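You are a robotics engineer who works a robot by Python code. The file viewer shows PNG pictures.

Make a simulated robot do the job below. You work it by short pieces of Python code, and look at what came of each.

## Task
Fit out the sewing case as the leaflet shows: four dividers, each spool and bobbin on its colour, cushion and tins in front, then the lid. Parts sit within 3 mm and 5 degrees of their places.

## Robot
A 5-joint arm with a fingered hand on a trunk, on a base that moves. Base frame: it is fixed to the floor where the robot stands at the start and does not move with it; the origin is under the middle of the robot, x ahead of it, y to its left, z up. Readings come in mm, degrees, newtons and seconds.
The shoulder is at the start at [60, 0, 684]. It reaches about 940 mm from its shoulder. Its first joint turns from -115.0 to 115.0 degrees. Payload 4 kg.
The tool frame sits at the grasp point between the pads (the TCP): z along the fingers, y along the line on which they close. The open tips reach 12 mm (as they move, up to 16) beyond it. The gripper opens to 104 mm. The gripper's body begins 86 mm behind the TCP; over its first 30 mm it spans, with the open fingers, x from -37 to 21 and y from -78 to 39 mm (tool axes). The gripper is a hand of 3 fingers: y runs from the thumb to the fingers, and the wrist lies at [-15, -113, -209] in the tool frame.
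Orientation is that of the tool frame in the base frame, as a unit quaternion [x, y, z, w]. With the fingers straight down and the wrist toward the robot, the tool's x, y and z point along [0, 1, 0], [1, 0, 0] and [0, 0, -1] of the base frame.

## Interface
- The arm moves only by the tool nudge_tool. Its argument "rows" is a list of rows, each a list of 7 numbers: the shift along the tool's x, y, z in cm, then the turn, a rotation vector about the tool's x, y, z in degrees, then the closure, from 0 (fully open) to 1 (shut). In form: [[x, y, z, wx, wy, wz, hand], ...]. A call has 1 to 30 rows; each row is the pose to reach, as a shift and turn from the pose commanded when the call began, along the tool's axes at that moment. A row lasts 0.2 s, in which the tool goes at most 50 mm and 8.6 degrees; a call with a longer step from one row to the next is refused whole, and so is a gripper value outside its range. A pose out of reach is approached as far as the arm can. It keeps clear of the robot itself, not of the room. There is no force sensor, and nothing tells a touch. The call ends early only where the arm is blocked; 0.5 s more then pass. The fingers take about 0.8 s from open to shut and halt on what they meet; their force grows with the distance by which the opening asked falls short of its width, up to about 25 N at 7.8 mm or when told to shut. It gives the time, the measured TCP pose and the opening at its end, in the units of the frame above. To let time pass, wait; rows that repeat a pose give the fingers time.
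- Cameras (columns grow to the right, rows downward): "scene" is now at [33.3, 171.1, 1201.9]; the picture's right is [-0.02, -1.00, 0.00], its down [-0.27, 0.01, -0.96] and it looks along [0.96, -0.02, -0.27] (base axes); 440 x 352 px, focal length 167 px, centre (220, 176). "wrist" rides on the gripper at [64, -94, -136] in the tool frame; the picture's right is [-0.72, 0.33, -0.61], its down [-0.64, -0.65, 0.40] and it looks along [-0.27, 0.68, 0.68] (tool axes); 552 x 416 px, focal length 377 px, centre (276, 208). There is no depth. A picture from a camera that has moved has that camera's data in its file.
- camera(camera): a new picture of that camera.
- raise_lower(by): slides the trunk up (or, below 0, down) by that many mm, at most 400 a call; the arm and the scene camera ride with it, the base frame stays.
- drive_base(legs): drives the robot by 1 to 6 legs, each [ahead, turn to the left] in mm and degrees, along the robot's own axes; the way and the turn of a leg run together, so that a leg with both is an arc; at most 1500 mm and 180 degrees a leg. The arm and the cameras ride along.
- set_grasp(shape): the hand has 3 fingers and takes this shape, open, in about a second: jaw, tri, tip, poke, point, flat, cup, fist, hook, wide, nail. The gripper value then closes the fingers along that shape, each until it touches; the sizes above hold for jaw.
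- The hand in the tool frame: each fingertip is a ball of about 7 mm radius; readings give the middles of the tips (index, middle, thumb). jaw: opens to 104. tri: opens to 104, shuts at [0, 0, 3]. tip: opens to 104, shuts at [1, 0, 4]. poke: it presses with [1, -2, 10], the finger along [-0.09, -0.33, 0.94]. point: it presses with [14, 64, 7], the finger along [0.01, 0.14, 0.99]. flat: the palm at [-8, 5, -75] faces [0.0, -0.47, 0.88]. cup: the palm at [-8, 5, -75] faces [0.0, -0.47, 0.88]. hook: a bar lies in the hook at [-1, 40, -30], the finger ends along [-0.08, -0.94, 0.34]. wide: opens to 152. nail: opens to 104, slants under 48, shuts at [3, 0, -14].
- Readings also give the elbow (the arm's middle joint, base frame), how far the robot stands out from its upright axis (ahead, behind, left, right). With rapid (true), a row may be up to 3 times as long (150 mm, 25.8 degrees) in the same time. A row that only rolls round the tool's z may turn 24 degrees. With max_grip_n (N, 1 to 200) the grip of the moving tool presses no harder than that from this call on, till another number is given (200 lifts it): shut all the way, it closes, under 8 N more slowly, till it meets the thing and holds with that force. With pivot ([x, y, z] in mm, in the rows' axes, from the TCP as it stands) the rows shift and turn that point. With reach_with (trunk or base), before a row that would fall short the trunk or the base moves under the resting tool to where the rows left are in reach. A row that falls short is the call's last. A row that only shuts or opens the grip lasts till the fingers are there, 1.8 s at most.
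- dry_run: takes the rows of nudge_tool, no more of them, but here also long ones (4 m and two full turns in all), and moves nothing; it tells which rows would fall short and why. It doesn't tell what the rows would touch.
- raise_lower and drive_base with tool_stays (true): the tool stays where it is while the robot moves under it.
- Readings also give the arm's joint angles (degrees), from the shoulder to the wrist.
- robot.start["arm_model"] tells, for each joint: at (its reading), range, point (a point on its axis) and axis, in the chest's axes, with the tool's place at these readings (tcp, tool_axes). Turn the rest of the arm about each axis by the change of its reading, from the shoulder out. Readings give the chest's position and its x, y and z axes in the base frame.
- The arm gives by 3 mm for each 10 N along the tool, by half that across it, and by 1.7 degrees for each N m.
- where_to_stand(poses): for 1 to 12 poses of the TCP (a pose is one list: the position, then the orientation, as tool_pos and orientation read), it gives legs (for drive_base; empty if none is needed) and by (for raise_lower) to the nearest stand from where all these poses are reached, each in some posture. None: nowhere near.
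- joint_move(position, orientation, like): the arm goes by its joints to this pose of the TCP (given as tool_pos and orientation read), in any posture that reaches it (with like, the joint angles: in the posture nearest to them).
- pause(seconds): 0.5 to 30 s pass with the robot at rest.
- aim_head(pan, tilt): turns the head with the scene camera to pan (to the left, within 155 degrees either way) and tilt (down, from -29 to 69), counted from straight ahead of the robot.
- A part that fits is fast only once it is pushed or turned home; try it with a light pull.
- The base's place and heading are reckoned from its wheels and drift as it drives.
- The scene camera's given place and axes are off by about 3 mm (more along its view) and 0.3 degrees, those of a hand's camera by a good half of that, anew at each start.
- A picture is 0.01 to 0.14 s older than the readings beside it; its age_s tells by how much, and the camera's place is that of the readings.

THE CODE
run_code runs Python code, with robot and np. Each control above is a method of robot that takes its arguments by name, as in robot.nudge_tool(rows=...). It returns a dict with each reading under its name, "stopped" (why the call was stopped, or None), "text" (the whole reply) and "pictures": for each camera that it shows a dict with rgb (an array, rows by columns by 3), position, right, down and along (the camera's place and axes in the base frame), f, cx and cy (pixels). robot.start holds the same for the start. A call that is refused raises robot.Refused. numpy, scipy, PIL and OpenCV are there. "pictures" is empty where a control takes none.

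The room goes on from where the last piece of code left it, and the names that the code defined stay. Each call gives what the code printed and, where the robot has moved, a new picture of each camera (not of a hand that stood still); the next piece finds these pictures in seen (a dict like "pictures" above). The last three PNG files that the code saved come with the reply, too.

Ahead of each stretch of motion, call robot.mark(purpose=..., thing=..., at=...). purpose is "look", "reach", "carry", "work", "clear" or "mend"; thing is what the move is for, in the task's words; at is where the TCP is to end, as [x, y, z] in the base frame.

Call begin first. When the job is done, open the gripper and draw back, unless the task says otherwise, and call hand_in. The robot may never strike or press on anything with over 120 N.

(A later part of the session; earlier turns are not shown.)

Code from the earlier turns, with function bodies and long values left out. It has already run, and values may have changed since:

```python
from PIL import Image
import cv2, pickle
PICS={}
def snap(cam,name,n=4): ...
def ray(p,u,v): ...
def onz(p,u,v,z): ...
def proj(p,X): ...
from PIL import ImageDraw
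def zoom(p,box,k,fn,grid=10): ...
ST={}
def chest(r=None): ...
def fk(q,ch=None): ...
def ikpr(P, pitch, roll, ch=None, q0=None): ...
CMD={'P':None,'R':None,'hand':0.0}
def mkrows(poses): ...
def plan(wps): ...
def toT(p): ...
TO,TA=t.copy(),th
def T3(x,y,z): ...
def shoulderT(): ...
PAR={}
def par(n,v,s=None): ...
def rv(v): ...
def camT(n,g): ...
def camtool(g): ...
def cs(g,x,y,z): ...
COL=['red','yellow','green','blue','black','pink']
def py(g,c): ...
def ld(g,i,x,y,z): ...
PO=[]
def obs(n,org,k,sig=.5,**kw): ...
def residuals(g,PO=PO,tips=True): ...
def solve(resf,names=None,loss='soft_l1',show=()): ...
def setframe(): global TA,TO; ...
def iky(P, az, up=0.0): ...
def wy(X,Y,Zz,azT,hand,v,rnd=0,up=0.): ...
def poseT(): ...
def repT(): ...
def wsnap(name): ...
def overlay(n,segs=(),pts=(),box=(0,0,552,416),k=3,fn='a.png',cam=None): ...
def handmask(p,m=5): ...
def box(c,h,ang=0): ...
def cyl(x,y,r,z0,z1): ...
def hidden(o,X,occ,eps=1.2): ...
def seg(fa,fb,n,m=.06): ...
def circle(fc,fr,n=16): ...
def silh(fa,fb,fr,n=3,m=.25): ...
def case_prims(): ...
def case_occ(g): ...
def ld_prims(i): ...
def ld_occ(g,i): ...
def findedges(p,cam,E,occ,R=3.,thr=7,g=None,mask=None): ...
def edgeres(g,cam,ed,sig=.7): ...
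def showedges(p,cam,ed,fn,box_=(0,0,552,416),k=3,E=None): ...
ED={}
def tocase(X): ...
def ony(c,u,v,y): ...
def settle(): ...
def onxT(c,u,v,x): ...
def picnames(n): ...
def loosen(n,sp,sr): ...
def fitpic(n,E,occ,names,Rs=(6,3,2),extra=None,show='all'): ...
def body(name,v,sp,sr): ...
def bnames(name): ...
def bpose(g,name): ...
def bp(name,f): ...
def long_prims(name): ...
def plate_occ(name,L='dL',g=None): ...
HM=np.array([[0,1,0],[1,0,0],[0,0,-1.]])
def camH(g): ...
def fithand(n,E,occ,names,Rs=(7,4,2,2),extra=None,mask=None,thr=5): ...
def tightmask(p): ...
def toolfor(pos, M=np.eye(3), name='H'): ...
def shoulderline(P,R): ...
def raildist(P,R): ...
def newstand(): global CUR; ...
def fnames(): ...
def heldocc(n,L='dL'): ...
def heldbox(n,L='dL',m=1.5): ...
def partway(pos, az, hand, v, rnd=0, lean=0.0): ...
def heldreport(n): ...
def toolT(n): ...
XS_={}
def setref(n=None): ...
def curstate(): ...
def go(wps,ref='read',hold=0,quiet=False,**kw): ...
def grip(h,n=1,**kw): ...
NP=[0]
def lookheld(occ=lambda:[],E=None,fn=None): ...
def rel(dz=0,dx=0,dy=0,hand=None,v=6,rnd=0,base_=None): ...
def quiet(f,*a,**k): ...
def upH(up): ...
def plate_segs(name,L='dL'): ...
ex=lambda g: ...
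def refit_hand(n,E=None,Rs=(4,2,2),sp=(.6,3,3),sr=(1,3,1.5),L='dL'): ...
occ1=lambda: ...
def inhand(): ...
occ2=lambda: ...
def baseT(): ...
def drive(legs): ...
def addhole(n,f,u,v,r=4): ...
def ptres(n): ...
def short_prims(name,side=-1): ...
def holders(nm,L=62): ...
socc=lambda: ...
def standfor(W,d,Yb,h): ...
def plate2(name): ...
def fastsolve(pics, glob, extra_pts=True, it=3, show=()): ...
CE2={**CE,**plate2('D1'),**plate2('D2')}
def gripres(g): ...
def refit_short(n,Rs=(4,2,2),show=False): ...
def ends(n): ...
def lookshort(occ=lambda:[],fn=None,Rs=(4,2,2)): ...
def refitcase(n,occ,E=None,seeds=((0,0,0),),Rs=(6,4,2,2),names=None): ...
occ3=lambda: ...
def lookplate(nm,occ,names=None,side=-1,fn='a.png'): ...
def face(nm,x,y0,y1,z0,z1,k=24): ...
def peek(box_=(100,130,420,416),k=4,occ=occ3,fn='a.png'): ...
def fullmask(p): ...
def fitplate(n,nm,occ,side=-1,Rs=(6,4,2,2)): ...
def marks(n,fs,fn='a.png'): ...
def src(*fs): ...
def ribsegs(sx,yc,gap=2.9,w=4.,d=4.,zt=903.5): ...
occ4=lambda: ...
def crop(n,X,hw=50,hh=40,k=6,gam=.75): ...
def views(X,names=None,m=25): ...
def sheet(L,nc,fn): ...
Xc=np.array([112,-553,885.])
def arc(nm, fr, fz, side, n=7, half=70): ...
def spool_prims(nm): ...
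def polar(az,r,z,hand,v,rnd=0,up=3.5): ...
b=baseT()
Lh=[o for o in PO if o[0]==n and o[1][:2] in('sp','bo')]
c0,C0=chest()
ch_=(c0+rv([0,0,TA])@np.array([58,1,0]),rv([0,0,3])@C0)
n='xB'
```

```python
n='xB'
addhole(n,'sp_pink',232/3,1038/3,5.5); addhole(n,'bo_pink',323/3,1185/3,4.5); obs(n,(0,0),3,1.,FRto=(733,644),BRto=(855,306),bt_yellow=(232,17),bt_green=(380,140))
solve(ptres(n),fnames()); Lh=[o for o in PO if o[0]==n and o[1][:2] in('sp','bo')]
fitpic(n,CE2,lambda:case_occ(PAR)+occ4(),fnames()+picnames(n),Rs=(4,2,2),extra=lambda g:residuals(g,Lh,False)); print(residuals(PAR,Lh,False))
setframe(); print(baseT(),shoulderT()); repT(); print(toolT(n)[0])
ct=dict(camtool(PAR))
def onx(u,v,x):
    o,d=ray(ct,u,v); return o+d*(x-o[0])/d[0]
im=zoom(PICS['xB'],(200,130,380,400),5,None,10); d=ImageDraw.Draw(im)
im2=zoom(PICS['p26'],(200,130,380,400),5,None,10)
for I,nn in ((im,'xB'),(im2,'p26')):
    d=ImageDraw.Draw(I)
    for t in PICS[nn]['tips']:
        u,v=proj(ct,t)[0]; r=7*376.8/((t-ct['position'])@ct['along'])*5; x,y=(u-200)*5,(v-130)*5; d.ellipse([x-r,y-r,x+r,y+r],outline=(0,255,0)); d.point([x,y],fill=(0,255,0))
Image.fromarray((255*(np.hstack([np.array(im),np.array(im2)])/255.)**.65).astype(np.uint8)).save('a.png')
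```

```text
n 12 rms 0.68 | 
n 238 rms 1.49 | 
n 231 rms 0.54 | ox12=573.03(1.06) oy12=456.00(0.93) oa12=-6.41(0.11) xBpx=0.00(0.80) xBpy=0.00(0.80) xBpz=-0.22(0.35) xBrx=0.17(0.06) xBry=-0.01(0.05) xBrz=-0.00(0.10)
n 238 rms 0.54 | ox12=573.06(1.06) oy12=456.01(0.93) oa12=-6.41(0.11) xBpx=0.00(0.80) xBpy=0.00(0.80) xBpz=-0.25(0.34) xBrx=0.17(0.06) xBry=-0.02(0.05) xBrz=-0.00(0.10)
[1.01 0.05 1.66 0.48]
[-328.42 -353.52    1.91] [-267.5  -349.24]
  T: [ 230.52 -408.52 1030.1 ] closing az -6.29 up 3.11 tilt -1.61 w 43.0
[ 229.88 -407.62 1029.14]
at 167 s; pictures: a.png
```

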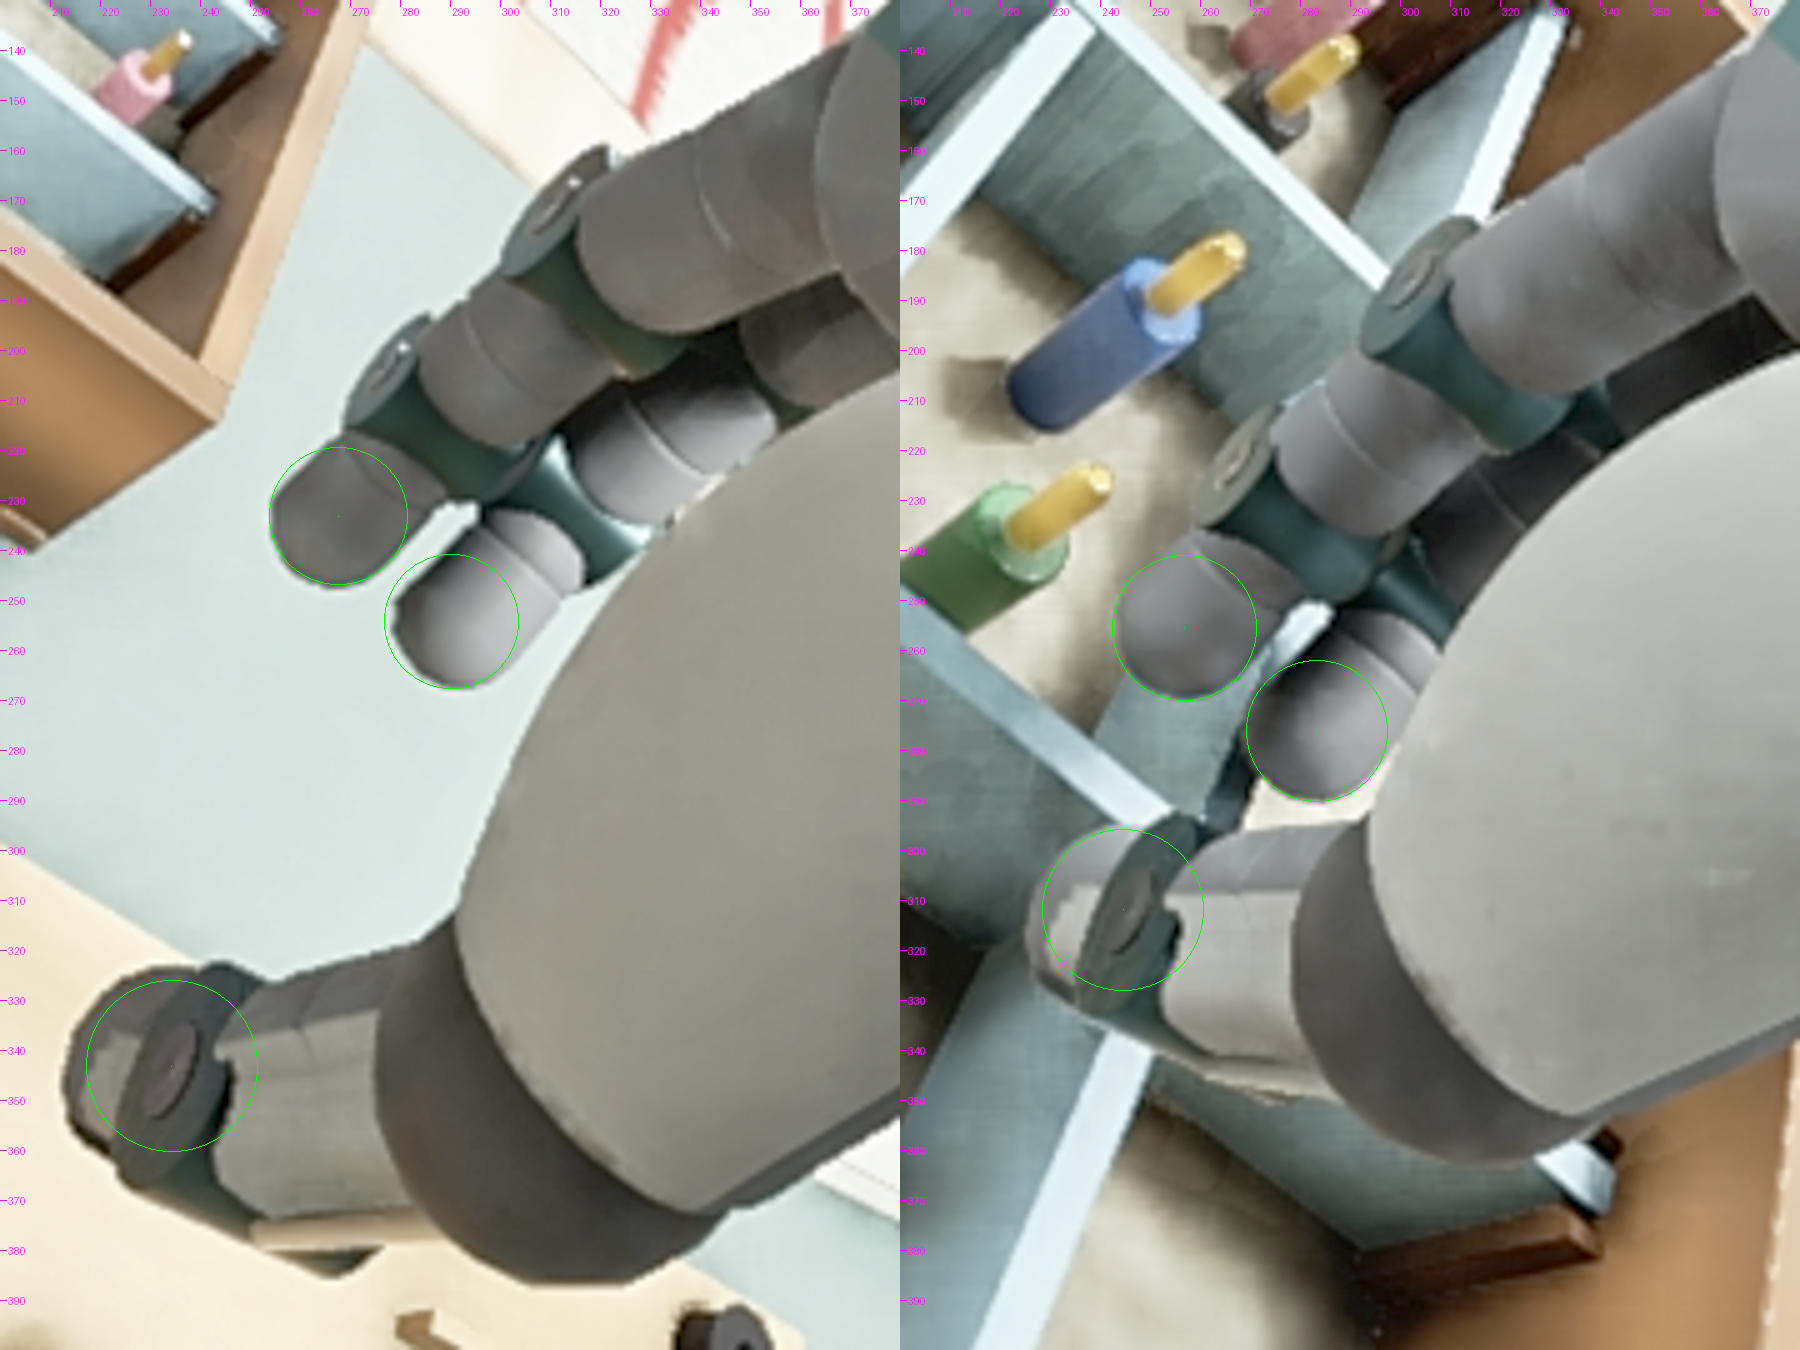

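```python
print('43: index DIP',onx(288.5,213,6.4),'disc',onx(277.5,202.5,14.4),'PIP',onx(323,184,6.4),onx(311,171.5,15.4))
print('43: middle DIP',onx(312,231,-10.6),'PIP',onx(358,205,-10.6))
print('13: index DIP',onx(280,233,6.4),'disc',onx(268,222,14.4),'middle',onx(305,250,-10.6), PICS['p26']['tips'])
print('43: thumb disc',onx(235,343,8),onx(235,343,9.5),' 13:',onx(246,312,8),onx(246,312,9.5))
def handballs(t,z=0):
    # balls (tool frame) for tips at +-t
    k=np.clip((t-13.6)/(29-13.6),-.5,2)
    B=[]
    def link(a,b,ra,rb,n=5):
        for s in np.linspace(0,1,n): B.append((*(np.array(a)*(1-s)+np.array(b)*s),ra*(1-s)+rb*s))
    link((6.4,t,3.6),(6.4,t+10-1*k,-11-.5*k),7,8.2); link((6.4,t+10-k,-11),(6.4,t+15-3*k,-35),8.2,9)
    link((-10.6,t,4),(-11,t+17-1.5*k,-8-1.5*k),7,8.2); link((-11,t+17-1.5*k,-8-1.5*k),(-11,t+24-4*k,-35),8.2,9)
    link((-1,-t,2.7),(-1,-t-12+2*k,-18),7.6,9.5); link((-1,-t-12+2*k,-18),(-1,-t-14+4*k,-48),9.5,10)
    return np.array(B)
def sdf(X,o):
    if o[0]=='b':
        q=np.abs((X-o[1])@o[3])-o[2]; return np.linalg.norm(np.maximum(q,0),axis=1)+np.minimum(q.max(1),0)
    q=np.c_[np.linalg.norm(X[:,:2]-o[1],axis=1)-o[2],np.abs(X[:,2]-(o[3]+o[4])/2)-(o[4]-o[3])/2]
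    return np.linalg.norm(np.maximum(q,0),axis=1)+np.minimum(q.max(1),0)
def poseTw(w):
    q,e=ikpr(w[0],w[1],w[2]); p,R=fk(q); return np.r_[toT(p),p[2]],rv([0,0,-TA])@R,q
def clear(w,t,OB):
    p,R,q=poseTw(w); B=handballs(t); X=p+B[:,:3]@R.T
    r=sorted((round(float((sdf(X,o)-B[:,3]).min()),1),k,int(np.argmin(sdf(X,o)-B[:,3]))//10) for k,o in OB.items())
    return r[:3]
def roundway(C,hand,v,rnd=0,off=(-2,.9,0),pitch=141.2,roll=0.):
    # waypoint that puts the tool point off at C (T frame)
    P=T3(*C)
    for _ in range(3):
        q,e=ikpr(P,pitch,roll); P=T3(*C)-fk(q)[1]@np.array(off)
    return (P,pitch,roll,hand,v,rnd)
TR={}
for c_ in COL:
    TR['sp_'+c_]=cyl(PAR['sp_'+c_+'x'],PAR['sp_'+c_+'y'],14,868,913.5); TR['bo_'+c_]=cyl(PAR['bo_'+c_+'x'],PAR['bo_'+c_+'y'],10.7,868,881.5)
TR['tb']=box((267,-351,891),(21.5,34.5,22.5),-2.5); TR['tg']=box((87,-397,891),(21.5,34.5,22.5),-2.5); TR['cu']=box((112,-553,891),(34.5,21.5,22.5),0)
T2=dict(TR)
for c_ in COL:
    T2.pop('sp_'+c_); w=roundway((PAR['sp_'+c_+'x'],PAR['sp_'+c_+'y'],909.5),.6,10); print(c_,poseTw(w)[2],clear(w,28,T2),clear(w,25,T2))
CA={f'c{i}':o for i,o in enumerate(case_occ(PAR)+occ4())}
for c_ in COL:
    print(c_,[(z,clear(roundway(cs(PAR,59.7,py(PAR,c_),z),.6,10),22.5,CA)[0]) for z in (930,933,936)])
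```

```text
43: index DIP [ 6.4  36.74 -9.68] disc [ 14.4   36.61 -10.15] PIP [  6.4   44.18 -31.92] [ 15.4   43.04 -33.2 ]
43: middle DIP [-10.6   39.65  -8.51] PIP [-10.6   40.63 -39.79]
13: index DIP [  6.4   22.   -10.37] disc [ 14.4   22.16 -10.5 ] middle [-10.6   26.01  -8.62] [[  6.   14.2   4.2]
 [-11.5  14.6   3.9]
 [  0.1 -14.7   2.9]]
43: thumb disc [  8.   -38.36 -17.88] [  9.5  -39.86 -21.08]  13: [  8.   -24.91 -15.6 ] [  9.5  -26.77 -18.86]
red [ 20.5   21.13 126.98  -6.92   0.  ] [(6.4, 'sp_black', 2), (39.8, 'sp_green', 2), (47.0, 'cu', 2)] [(8.8, 'sp_black', 2), (41.5, 'sp_green', 2), (47.5, 'cu', 2)]
yellow [ 26.14   8.64 147.18 -14.62   0.  ] [(3.1, 'cu', 1), (9.7, 'sp_black', 0), (41.9, 'tg', 2)] [(3.8, 'cu', 1), (10.6, 'sp_black', 0), (42.6, 'tg', 2)]
green [ 14.06  12.46 141.32 -12.58   0.  ] [(-2.2, 'tg', 2), (22.5, 'bo_pink', 0), (26.4, 'sp_black', 1)] [(0.4, 'tg', 2), (23.7, 'bo_pink', 0), (25.5, 'sp_black', 1)]
blue [ 41.6   13.86 139.09 -11.75   0.  ] [(26.0, 'cu', 2), (67.9, 'bo_blue', 0), (123.5, 'bo_green', 0)] [(25.5, 'cu', 2), (69.9, 'bo_blue', 0), (125.9, 'bo_green', 0)]
black [ 21.09  13.9  139.03 -11.73   0.  ] [(26.1, 'tg', 2), (34.5, 'cu', 1), (61.8, 'bo_pink', 0)] [(27.1, 'tg', 2), (33.9, 'cu', 1), (61.7, 'bo_pink', 0)]
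pink [  6.14  18.55 131.38  -8.73   0.  ] [(-4.6, 'tb', 1), (27.2, 'bo_red', 2), (34.9, 'bo_pink', 2)] [(-4.0, 'tb', 1), (29.4, 'bo_red', 2), (33.5, 'bo_pink', 1)]
red [(930, (-1.5, 'c0', 1)), (933, (1.0, 'c0', 1)), (936, (3.3, 'c0', 1))]
yellow [(930, (-1.4, 'c0', 1)), (933, (1.1, 'c0', 1)), (936, (3.5, 'c0', 1))]
green [(930, (-1.2, 'c0', 1)), (933, (1.3, 'c0', 1)), (936, (3.8, 'c0', 1))]
blue [(930, (-0.9, 'c0', 1)), (933, (1.5, 'c0', 1)), (936, (4.1, 'c0', 1))]
black [(930, (-0.5, 'c0', 1)), (933, (1.8, 'c0', 1)), (936, (4.4, 'c0', 0))]
pink [(930, (-0.1, 'c0', 1)), (933, (2.1, 'c0', 1)), (936, (4.1, 'c0', 0))]
at 167 s; pictures: none, as the robot has not moved
```

```python
def handballs(t):
    k=np.clip((t-14)/15,-.5,3)
    B=[]
    def link(a,b,ra,rb,n=5):
        for s in np.linspace(0,1,n): B.append((*(np.array(a)*(1-s)+np.array(b)*s),ra*(1-s)+rb*s))
    link((6.4,t,3.6),(6.4,t+8.5-.5*k,-10),7,8.2); link((6.4,t+8.5-.5*k,-10),(6.4,t+17-2*k,-32),8.2,9)
    link((-10.6,t,4),(-11,t+15-2*k,-9-k),7,8.2); link((-11,t+15-2*k,-9-k),(-11,t+21-4*k,-37),8.2,9)
    link((-1,-t,2.7),(-1,-t-12+2*k,-18),7.6,9.5); link((-1,-t-12+2*k,-18),(-1,-t-14+4*k,-48),9.5,10)
    return np.array(B)
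_O={6.:[(233,299),(237,284),(250,277),(263,270),(276,273),(297,272),(300,256),(315,232),(335,213),(360,199),(552,199),(552,416),(485,416),(440,305),(335,335),(318,341),(290,326),(262,320),(240,312)],
 14.4:[(225,318),(228,304),(243,295),(255,292),(263,297),(293,294),(296,277),(307,253),(325,231),(365,205),(552,199),(552,416),(485,416),(440,310),(340,354),(318,363),(285,351),(258,346),(232,331)],
 29.:[(212,345),(217,331),(230,323),(244,321),(254,326),(286,317),(297,290),(308,264),(325,241),(365,208),(552,199),(552,416),(485,416),(440,315),(346,372),(318,388),(280,385),(255,383),(220,364)]}
def nearmask(p,m=3):
    t=-p['tips'][2][1]; ks=sorted(_O); a,b=(ks[0],ks[1]) if t<ks[1] else (ks[1],ks[2]); s=(t-a)/(b-a)
    P=np.array(_O[a])*(1-s)+np.array(_O[b])*s; M=np.zeros((416,552),np.uint8); cv2.fillPoly(M,[P.round().astype(np.int32)],1)
    return cv2.dilate(M,np.ones((2*m+1,2*m+1),np.uint8))
def allmask(p,m=3):
    M=nearmask(p,m); ct=camtool(PAR); tp=proj(ct,p['tips']); A=np.zeros_like(M)
    circ=lambda c,r:[c+r*np.array([np.cos(t),np.sin(t)]) for t in np.linspace(0,6.28,16)]
    cv2.fillConvexPoly(A,cv2.convexHull(np.array(circ(tp[0],16)+circ(tp[1],16)+circ(tp[0]+(14,-30),14)+circ(tp[0]+(46,-62),16)+[(372,133),(400,116),(552,146),(552,250),(330,260)]).astype(np.int32)),1)
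    return M|cv2.dilate(A,np.ones((2*m+1,2*m+1),np.uint8))
def hand_of(n):
    # H frame in T for picture n
    c=camT(n,PAR); ch_=camH(PAR); Mc=np.array([c['right'],c['down'],c['along']]).T; Mh=np.array([ch_['right'],ch_['down'],ch_['along']]).T
    RH=Mc@Mh.T; return c['position']-RH@ch_['position'],RH
def shot(sp=1.,sr=.1):
    NP[0]+=1; n=f'p{NP[0]}'; wsnap(n); loosen(n,sp,sr); return n
def fitround(n,prims,v0,sp,sr,Rs=(7,4,2,1.5),extra=None,seeds=((0,0),),thr=5):
    best=None
    for sd in seeds:
        body('H',v0,sp,sr); PAR['Hx']+=sd[0]; PAR['Hy']+=sd[1]
        for R_ in Rs:
            ed=findedges(PICS[n],camH(PAR),prims('H'),[],R_,thr=thr,mask=nearmask(PICS[n]))
            SD=quiet(solve,lambda g:np.r_[edgeres(g,camH(g),ed,.45),extra(g) if extra else []],bnames('H')[:5])
        r_=edgeres(PAR,camH(PAR),ed,.45); sc=(np.abs(r_)<1.2).sum()
        if best is None or sc>best[0]: best=(sc,len(r_),inhand(),ed,SD)
    for k,v in zip(bnames('H'),best[2]): PAR[k]=float(v)
    print('fit',best[0],'of',best[1],best[2][:5],'sd',np.array([best[4][k] for k in bnames('H')[:5]]) if best[4] else ''); return best[3]
def upright(n):
    Z=(poseT()[1]@HM.T)[2]   # world up in H axes
    return [np.degrees(-np.arcsin(Z[1])),np.degrees(np.arcsin(Z[0]))]
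PAR['sp_redx'],PAR['sp_redy']=207.5,-495.45
def reach_spool(c_,ref,pre=[],hand=.655,z=910.5,d=(0,0),zh=950):
    X,Y=PAR['sp_'+c_+'x']+d[0],PAR['sp_'+c_+'y']+d[1]
    robot.mark(purpose='reach',thing=c_+' spool',at=T3(X,Y,z).tolist())
    go(pre+[roundway((X,Y,zh),hand,40,30),roundway((X,Y,z),hand,14)],ref=ref,hold=1)
    n=shot(); a,b=upright(n)
    ed=fitround(n,spool_prims,[.9-d[0],-2,913.5-z,a,b,0],(3,3,1.5),(.3,.3,.001),seeds=((0,0),(2,0),(-2,0),(0,2),(0,-2)))
    showedges(PICS[n],camH(PAR),ed,'a.png',(150,200,350,380),6); return n
n=reach_spool('red','xB',zh=960); print(ST['fingertips'])
```

```text
t 169.8 P [725.3 -55.6 911.6] err [1.36 1.72 1.13] rot err [ 0.12 -0.14  0.13] w 35.4 q [ 20.2  21.1 126.6  -6.5   0.1] chest [208.3, 143.6, 1093.4] base [207.2, 141.4, -4.6]
fit 4 of 4 [-0.3  -3.47  3.4  -0.22  1.85] sd [1.08 0.58 1.34 0.3  0.3 ]
[[6.1, 25.0, 4.0], [-10.3, 25.0, 3.5], [0.0, -25.3, 2.9]]
at 170 s; pictures: scene, wrist, a.png
```

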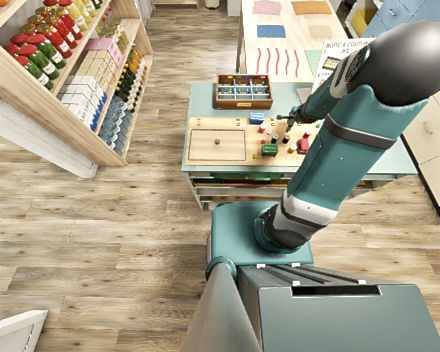

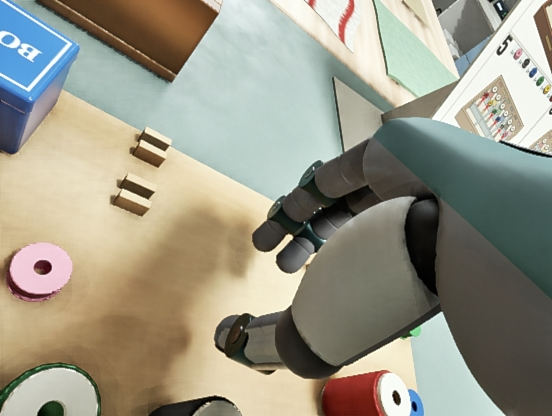

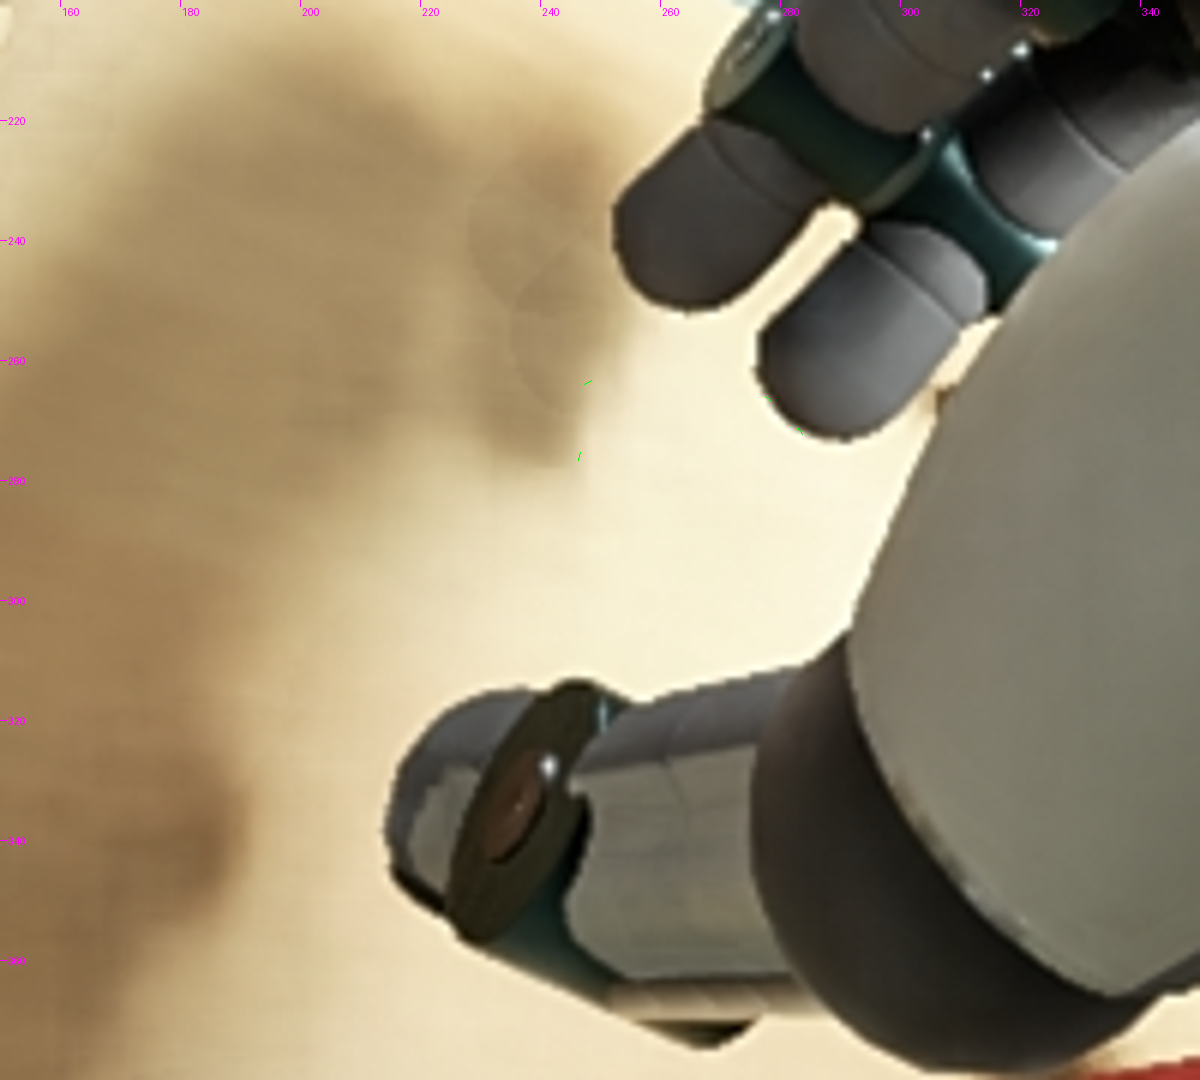

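```python
print(ST['text']); repT()
marks(n,('sp','bo','FR'),'a.png')
print(onz(camT(n,PAR),396,397,913), onz(camT('xB',PAR),245,420,913))
snap('scene','s6'); zoom(PICS['s6'],(170,60,350,190),8,'b.png',20)
```

```text
clock: 169.8
tool_pos: [725.3, -55.6, 911.6]
orientation: [0.843, 0.538, 0.01, 0.013]
width: 35.4
shape: jaw
fingertips: [[6.1, 25.0, 4.0], [-10.3, 25.0, 3.5], [0.0, -25.3, 2.9]]
joint angles: [20.2, 21.1, 0.0, 126.6, 0.0, -6.5, 0.1]
elbow: [410.8, 74.1, 1397.3]
joints allow a turn about the tool's z of: [0.0, 0.0]
trunk travel left (down, up): [-606.0, 384.0]
robot x, y, heading: [207.2, 141.4, -4.6]
stands out: [589.0, 286.0, 326.0, 326.0]
chest position: [208.3, 143.6, 1093.4]
chest axes: [[0.9968, -0.0795, 0.0], [0.0795, 0.9968, -0.0001], [0.0, 0.0001, 1.0]]
head pan, tilt: [-1.1, 66.0]
  T: [ 208.45 -491.4   911.6 ] closing az -18.50 up 1.87 tilt 0.16 w 35.4
[ 175.37 -579.7   913.  ] [ 210.52 -495.72  913.  ]
at 170 s; pictures: a.png, b.png
```

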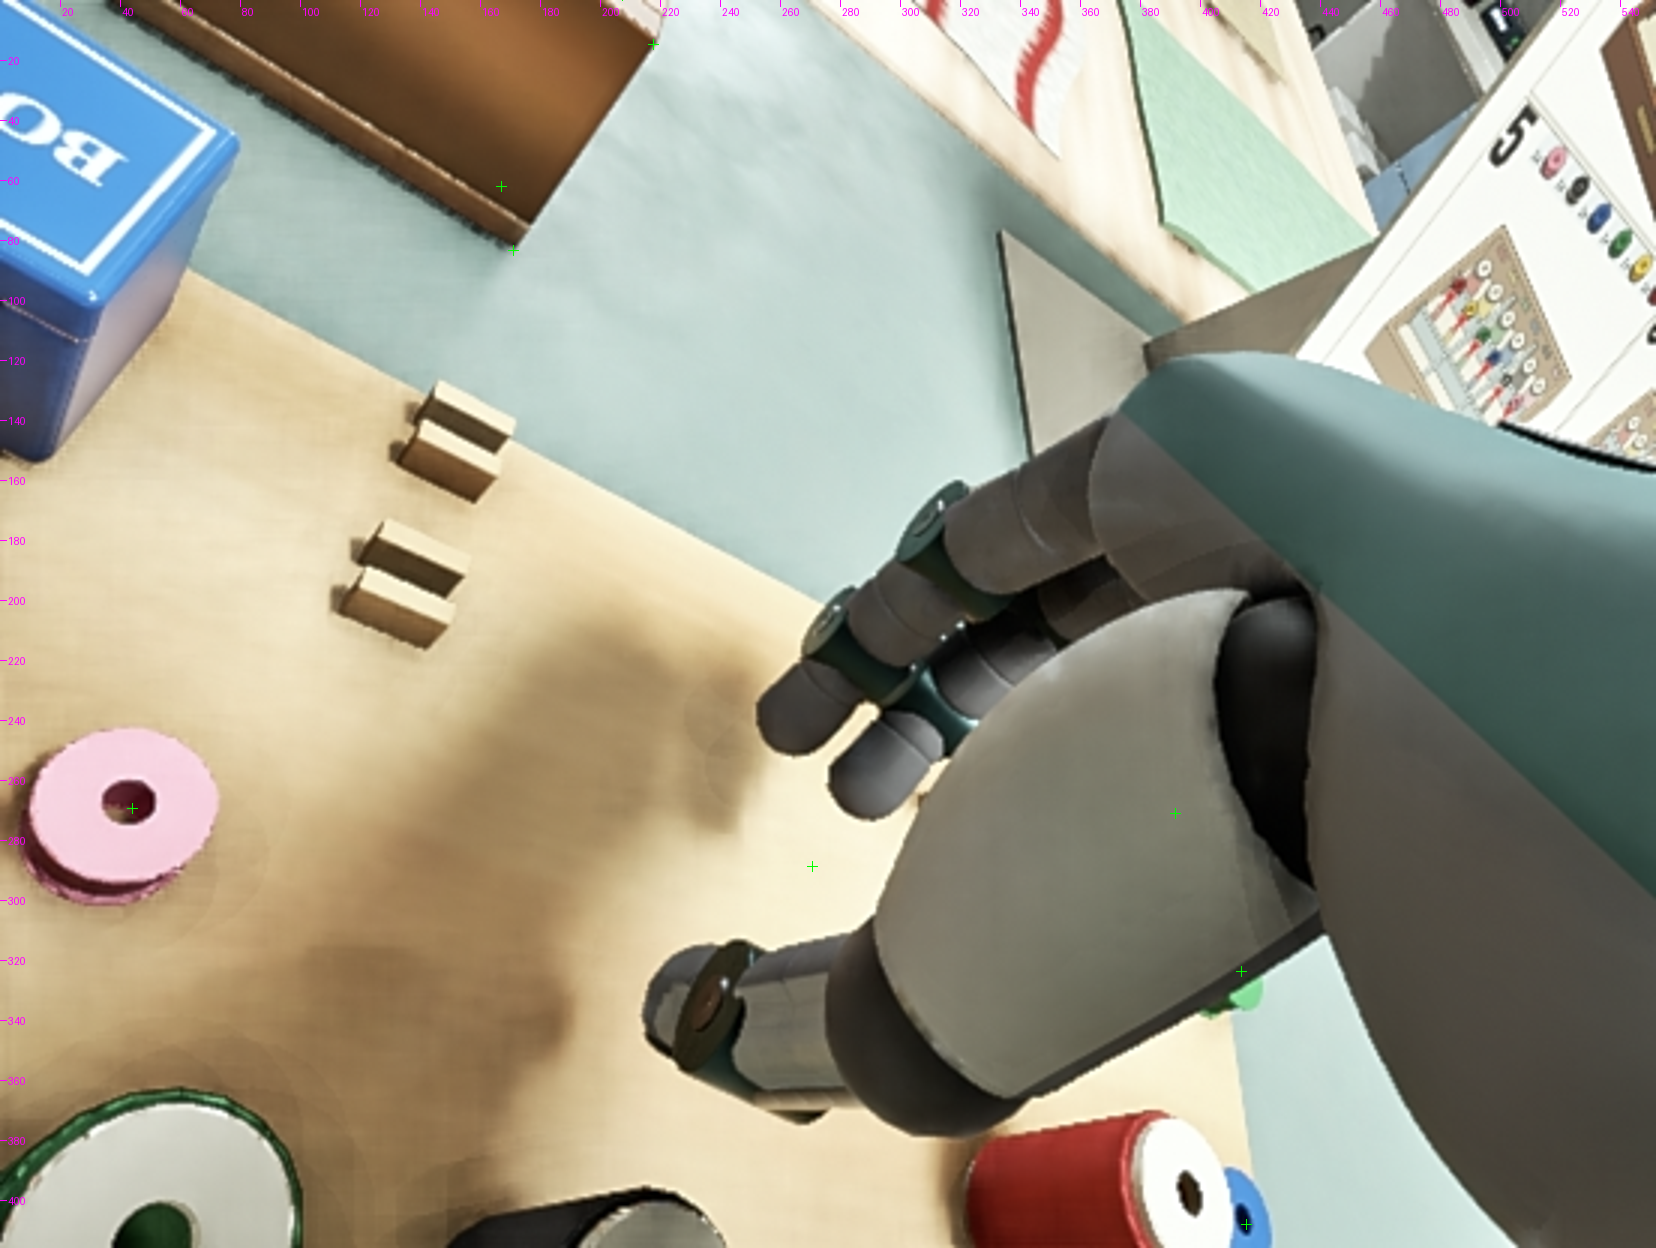

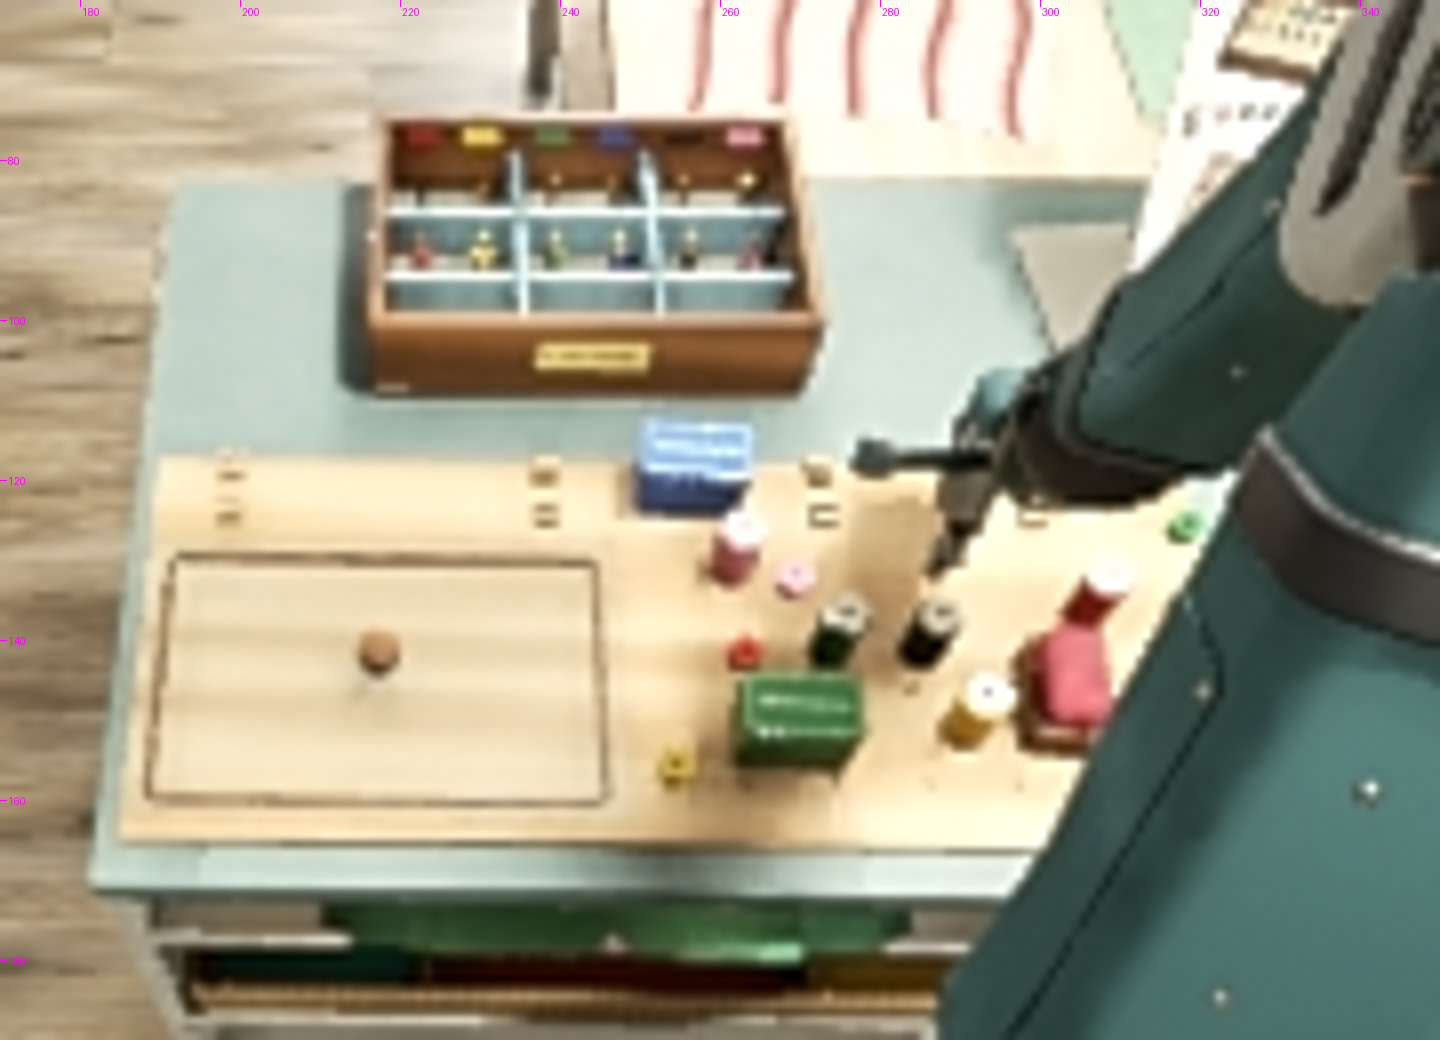

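```python
sv=(dict(CMD),dict(XS_))
setref('xB'); CMD['hand']=.58
X,Y=207.5,-495.45
wps=[roundway((X,Y,960),.655,40,30),roundway((X,Y,910.5),.655,14)]
poses,qs=plan(wps)
for (P,R,h),q in zip(poses,qs):
    Rt=rv([0,0,-TA])@R; p=np.r_[toT(P),P[2]]; print(p,Rt.T@(np.array([X,Y,913.5])-p),round(h,3),q)
print(np.array(mkrows(poses)))
CMD.update(sv[0]); XS_.update(sv[1])
print(PICS['xB']['q'])
```

```text
[ 227.44 -416.85 1021.69] [-77.95 -14.93 109.46] 0.588 [ 11.21   7.34 122.83   9.82  -2.14]
[ 223.04 -433.53 1008.21] [-61.9   -9.03  95.56] 0.603 [ 13.22   8.55 123.84   7.88  -1.67]
[ 216.68 -457.65  988.73] [-38.06  -3.21  75.59] 0.624 [ 16.14  10.58 124.94   5.11  -1.  ]
[ 210.36 -481.62  967.34] [-13.87  -0.57  53.91] 0.645 [ 19.06  13.19 125.72   2.1   -0.33]
[ 207.65 -491.9   946.95] [-3.4  -0.08 33.46] 0.654 [ 20.3   15.88 126.29  -0.99  -0.04]
[ 207.29 -493.27  932.35] [-2.    0.31 18.87] 0.655 [ 20.47  17.86 126.66  -3.31   0.  ]
[ 207.29 -493.27  919.72] [-2.    0.7   6.24] 0.655 [ 20.47  19.63 126.9   -5.33   0.  ]
[ 207.29 -493.27  910.47] [-2.    0.99 -3.  ] 0.655 [ 20.47  20.96 127.03  -6.8    0.  ]
[[-0.92 -0.18  0.76  0.17  0.1   1.31  0.59]
 [-2.59 -0.51  2.14  0.48  0.29  3.69  0.6 ]
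 [-5.01 -0.98  4.13  0.9   0.57  7.14  0.62]
 [-7.4  -1.46  6.31  1.3   0.86 10.58  0.64]
 [-8.4  -1.73  8.37  1.46  0.99 12.06  0.65]
 [-8.5  -1.83  9.83  1.48  1.01 12.25  0.66]
 [-8.47 -1.9  11.09  1.48  1.01 12.25  0.66]
 [-8.44 -1.95 12.01  1.48  1.01 12.25  0.66]]
[ 10.1   6.9 121.9  11.   -2.4]
at 170 s; pictures: none, as the robot has not moved
```

```python
n0=n
# fix this picture on the things that stand still
addhole(n0,'bo_pink',129/3,801/3,9); obs(n0,(0,0),3,1.5,FRbo=(516,247),FRto=(659,42),bo_blue=(1243,1217))
solve(ptres(n0),picnames(n0),show='all'); print(toolT(n0)[0])
body('Q',[175.4,-579.7,913.5,0,0,0],(4,4,.5),.001)
for R_ in (6,3,2):
    ed=findedges(PICS[n0],camT(n0,PAR),spool_prims('Q'),[],R_,thr=5,mask=nearmask(PICS[n0]))
    solve(lambda g:edgeres(g,camT(n0,g),ed,.5),['Qx','Qy','Qz'],show='all')
showedges(PICS[n0],camT(n0,PAR),ed,'a.png',(300,350,440,416),8)
# cushion block corners
def cub(g,sx,sy,z): 
    o,M=bpose(g,'CU'); return o+M@np.array([sx*g['cuL'],sy*g['cuW'],z])
body('CU',[112,-553,897,0,0,0],(5,5,5),(.001,.001,5)); par('cuL',34,3); par('cuW',21,3)
ob=[('wA',(1,1,0),(289,91),(88,206)),('wA',(1,-1,0),(488,163),(88,206)),('wA',(-1,1,0),(146,421),(88,206)),('wA',(-1,-1,0),(357,490),(88,206))]
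L=[]
for nn in ('wA','w3','wR'):
    c=camT(nn,PAR); u,v=proj(c,Xc)[0]; L.append((nn,np.array([int(u)-66,int(v)-55])))
org=dict(L); print(org)
CO=[('wA',1,1,289,91),('wA',1,-1,488,163),('wA',-1,1,146,421),('wA',-1,-1,357,490),('w3',1,1,873-660,117),('w3',1,-1,1084-660,116),('w3',-1,1,897-660,449),('w3',-1,-1,1109-660,433),('wR',1,1,236,740-550)]
solve(lambda g:np.concatenate([(proj(camT(nn,g),cub(g,sx,sy,0))[0]-org[nn]-np.array([x,y])/5)/.5 for nn,sx,sy,x,y in CO]),['CUx','CUy','CUz','CUc','cuL','cuW'],show='all')
L=[]
for X in ((267,-351,900),(87,-397,900)):
    X=np.array(X,float); V=views(X,m=0); print(V)
    L+=[crop(nn,X,80,62,3,1) for _,nn in V[:6]]
sheet(L,3,'b.png')
```

```text
n 8 rms 0.7 | p27px=-0.63(0.35) p27py=-0.39(0.30) p27pz=-0.11(0.63) p27rx=-0.03(0.09) p27ry=0.04(0.09) p27rz=0.01(0.09)
[ 208.35 -491.29  911.02]
n 30 rms 2.77 | Qx=174.14(0.17) Qy=-580.22(0.51) Qz=913.38(0.39)
n 31 rms 2.25 | Qx=173.95(0.16) Qy=-579.64(0.50) Qz=913.82(0.39)
n 29 rms 0.93 | Qx=173.91(0.16) Qy=-579.55(0.49) Qz=913.64(0.38)
{'wA': array([ 92, 209]), 'w3': array([106, 120]), 'wR': array([222, 104])}
n 18 rms 0.75 | CUx=110.08(0.17) CUy=-551.26(0.20) CUz=894.22(0.69) CUc=-6.23(0.25) cuL=32.70(0.17) cuW=20.20(0.17)
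[(279, 'p11'), (279, 'p12'), (279, 'p13'), (289, 'xB'), (290, 'p10'), (291, 'wR'), (302, 'p9'), (318, 'xA'), (323, 'wU'), (331, 'wO'), (337, 'wC'), (406, 'wB')]
[(374, 'wB')]
at 170 s; pictures: a.png, b.png
```

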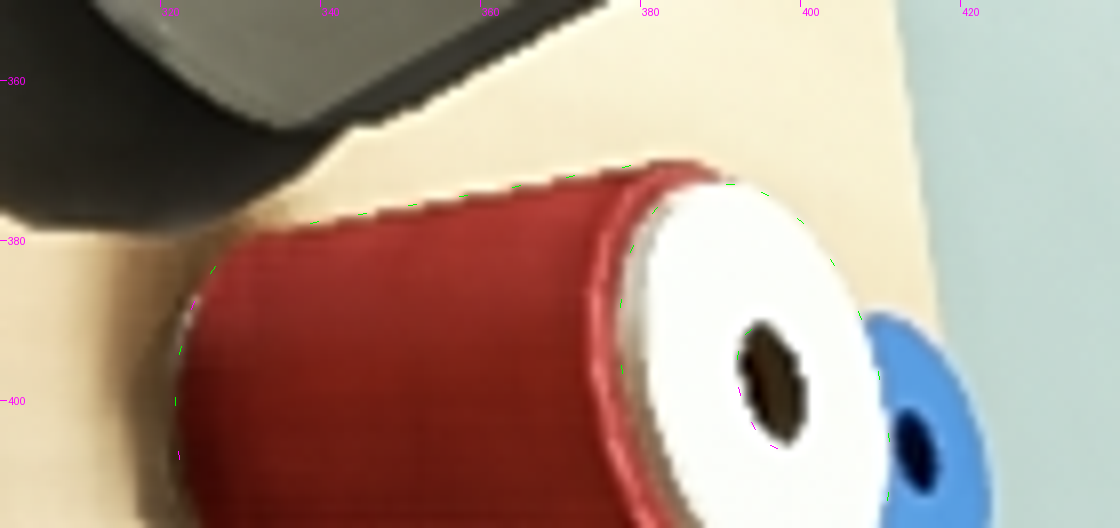

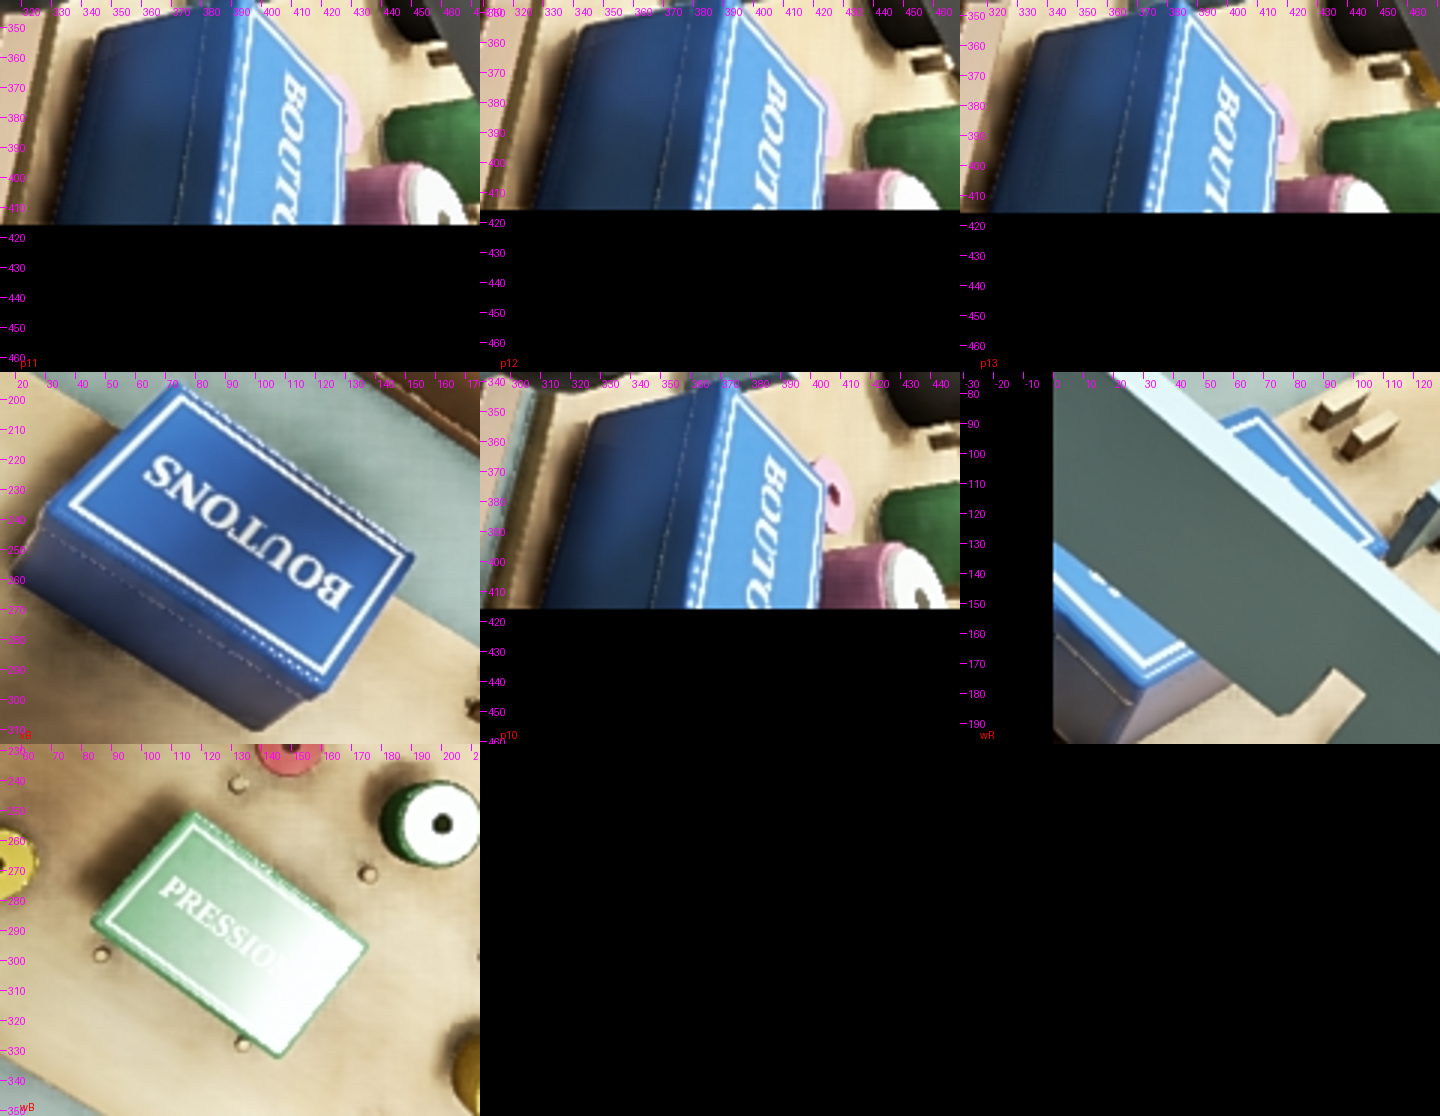

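```python
L=[crop(n0,np.array([173.9,-579.5,913.6]),20,20,9,.6)]
for c_ in COL:
    X=np.array([PAR['sp_'+c_+'x'],PAR['sp_'+c_+'y'],913.6])
    V=[(d,nn,round(float(np.degrees(np.arcsin((camT(nn,PAR)['position'][2]-913.6)/d))))) for d,nn in views(X,m=8)]
    print(c_,V)
    V=[v for v in V if v[2]<50 and v[1] not in(n0,)][:3]
    L+=[crop(nn,X,20,20,9,.6) for _,nn,_2 in V]
sheet(L[:16],4,'a.png')
```

```text
red [(137, 'wV', 58), (138, 'wP', 79), (175, 'p27', 48), (236, 'wW', 72), (277, 'wU', 74), (285, 'wO', 72), (371, 'wA', 75), (373, 'wR', 37), (393, 'w3', 66), (395, 'wB', 65)]
yellow [(359, 'wA', 85), (361, 'w3', 83)]
green [(262, 'xA', 68), (325, 'wR', 44), (366, 'wB', 79), (372, 'wA', 74), (378, 'w3', 71)]
blue [(372, 'wA', 74), (381, 'w3', 70)]
black [(267, 'wU', 85), (273, 'wO', 84), (281, 'xA', 60), (362, 'wA', 81), (365, 'wR', 38), (372, 'w3', 74), (379, 'wB', 71)]
pink [(256, 'xB', 72), (275, 'xA', 62), (284, 'wR', 52), (324, 'wC', 67), (373, 'wB', 74)]
at 170 s; pictures: a.png
```

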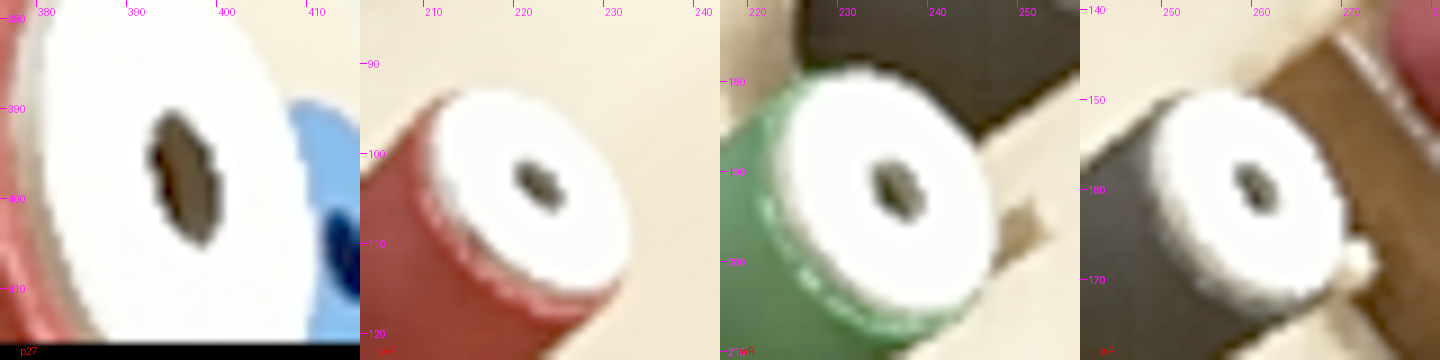

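```python
PAR['sp_redx'],PAR['sp_redy']=173.9,-579.55
def seeround(n,prims,C,fn='a.png',bx=(150,200,350,380)):
    # fit an upright round thing expected at C (T) in the hand's frame
    p,R=poseT(); RH=R@HM.T; v=RH.T@(np.array(C)-p); a,b=upright(n)
    ed=fitround(n,prims,[*v,a,b,0],(3,3,1.2),(.3,.3,.001),seeds=((0,0),(2.5,0),(-2.5,0),(0,2.5),(0,-2.5)))
    if fn: showedges(PICS[n],camH(PAR),ed,fn,bx,6)
    return RH@inhand()[:3],RH      # from the TCP to the thing's top, T axes
def hover_spool(c_,ref,pre=[],hand=.655,zh=931):
    X,Y=PAR['sp_'+c_+'x'],PAR['sp_'+c_+'y']
    go(pre+[roundway((X,Y,zh),hand,25)],ref=ref,hold=1)
    n=shot(); d,RH=seeround(n,spool_prims,(X,Y,913.5)); e=d-RH@np.array([.9,-2,3.]); print('to go',e); return n,e
robot.mark(purpose='mend',thing='red spool',at=T3(174,-579.5,910.5).tolist())
setref(n0)
n,e=hover_spool('red','keep',[rel(45,v=25,rnd=20),roundway((173.9,-579.55,958),.655,30,15)])
```

```text
t 171.6 P [ 680.2 -138.4  930.4] err [-1.35 -1.21 -0.57] rot err [ 0.15 -0.29 -0.27] w 35.4 q [ 31.   18.1 126.5  -3.6   0.3] chest [208.4, 143.5, 1093.5] base [207.2, 141.4, -4.6]
fit 36 of 41 [  2.19  -2.44 -19.61  -0.28   1.97] sd [0.29 0.19 0.47 0.18 0.2 ]
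to go [  1.64  -1.29 -22.56]
at 172 s; pictures: scene, wrist, a.png
```

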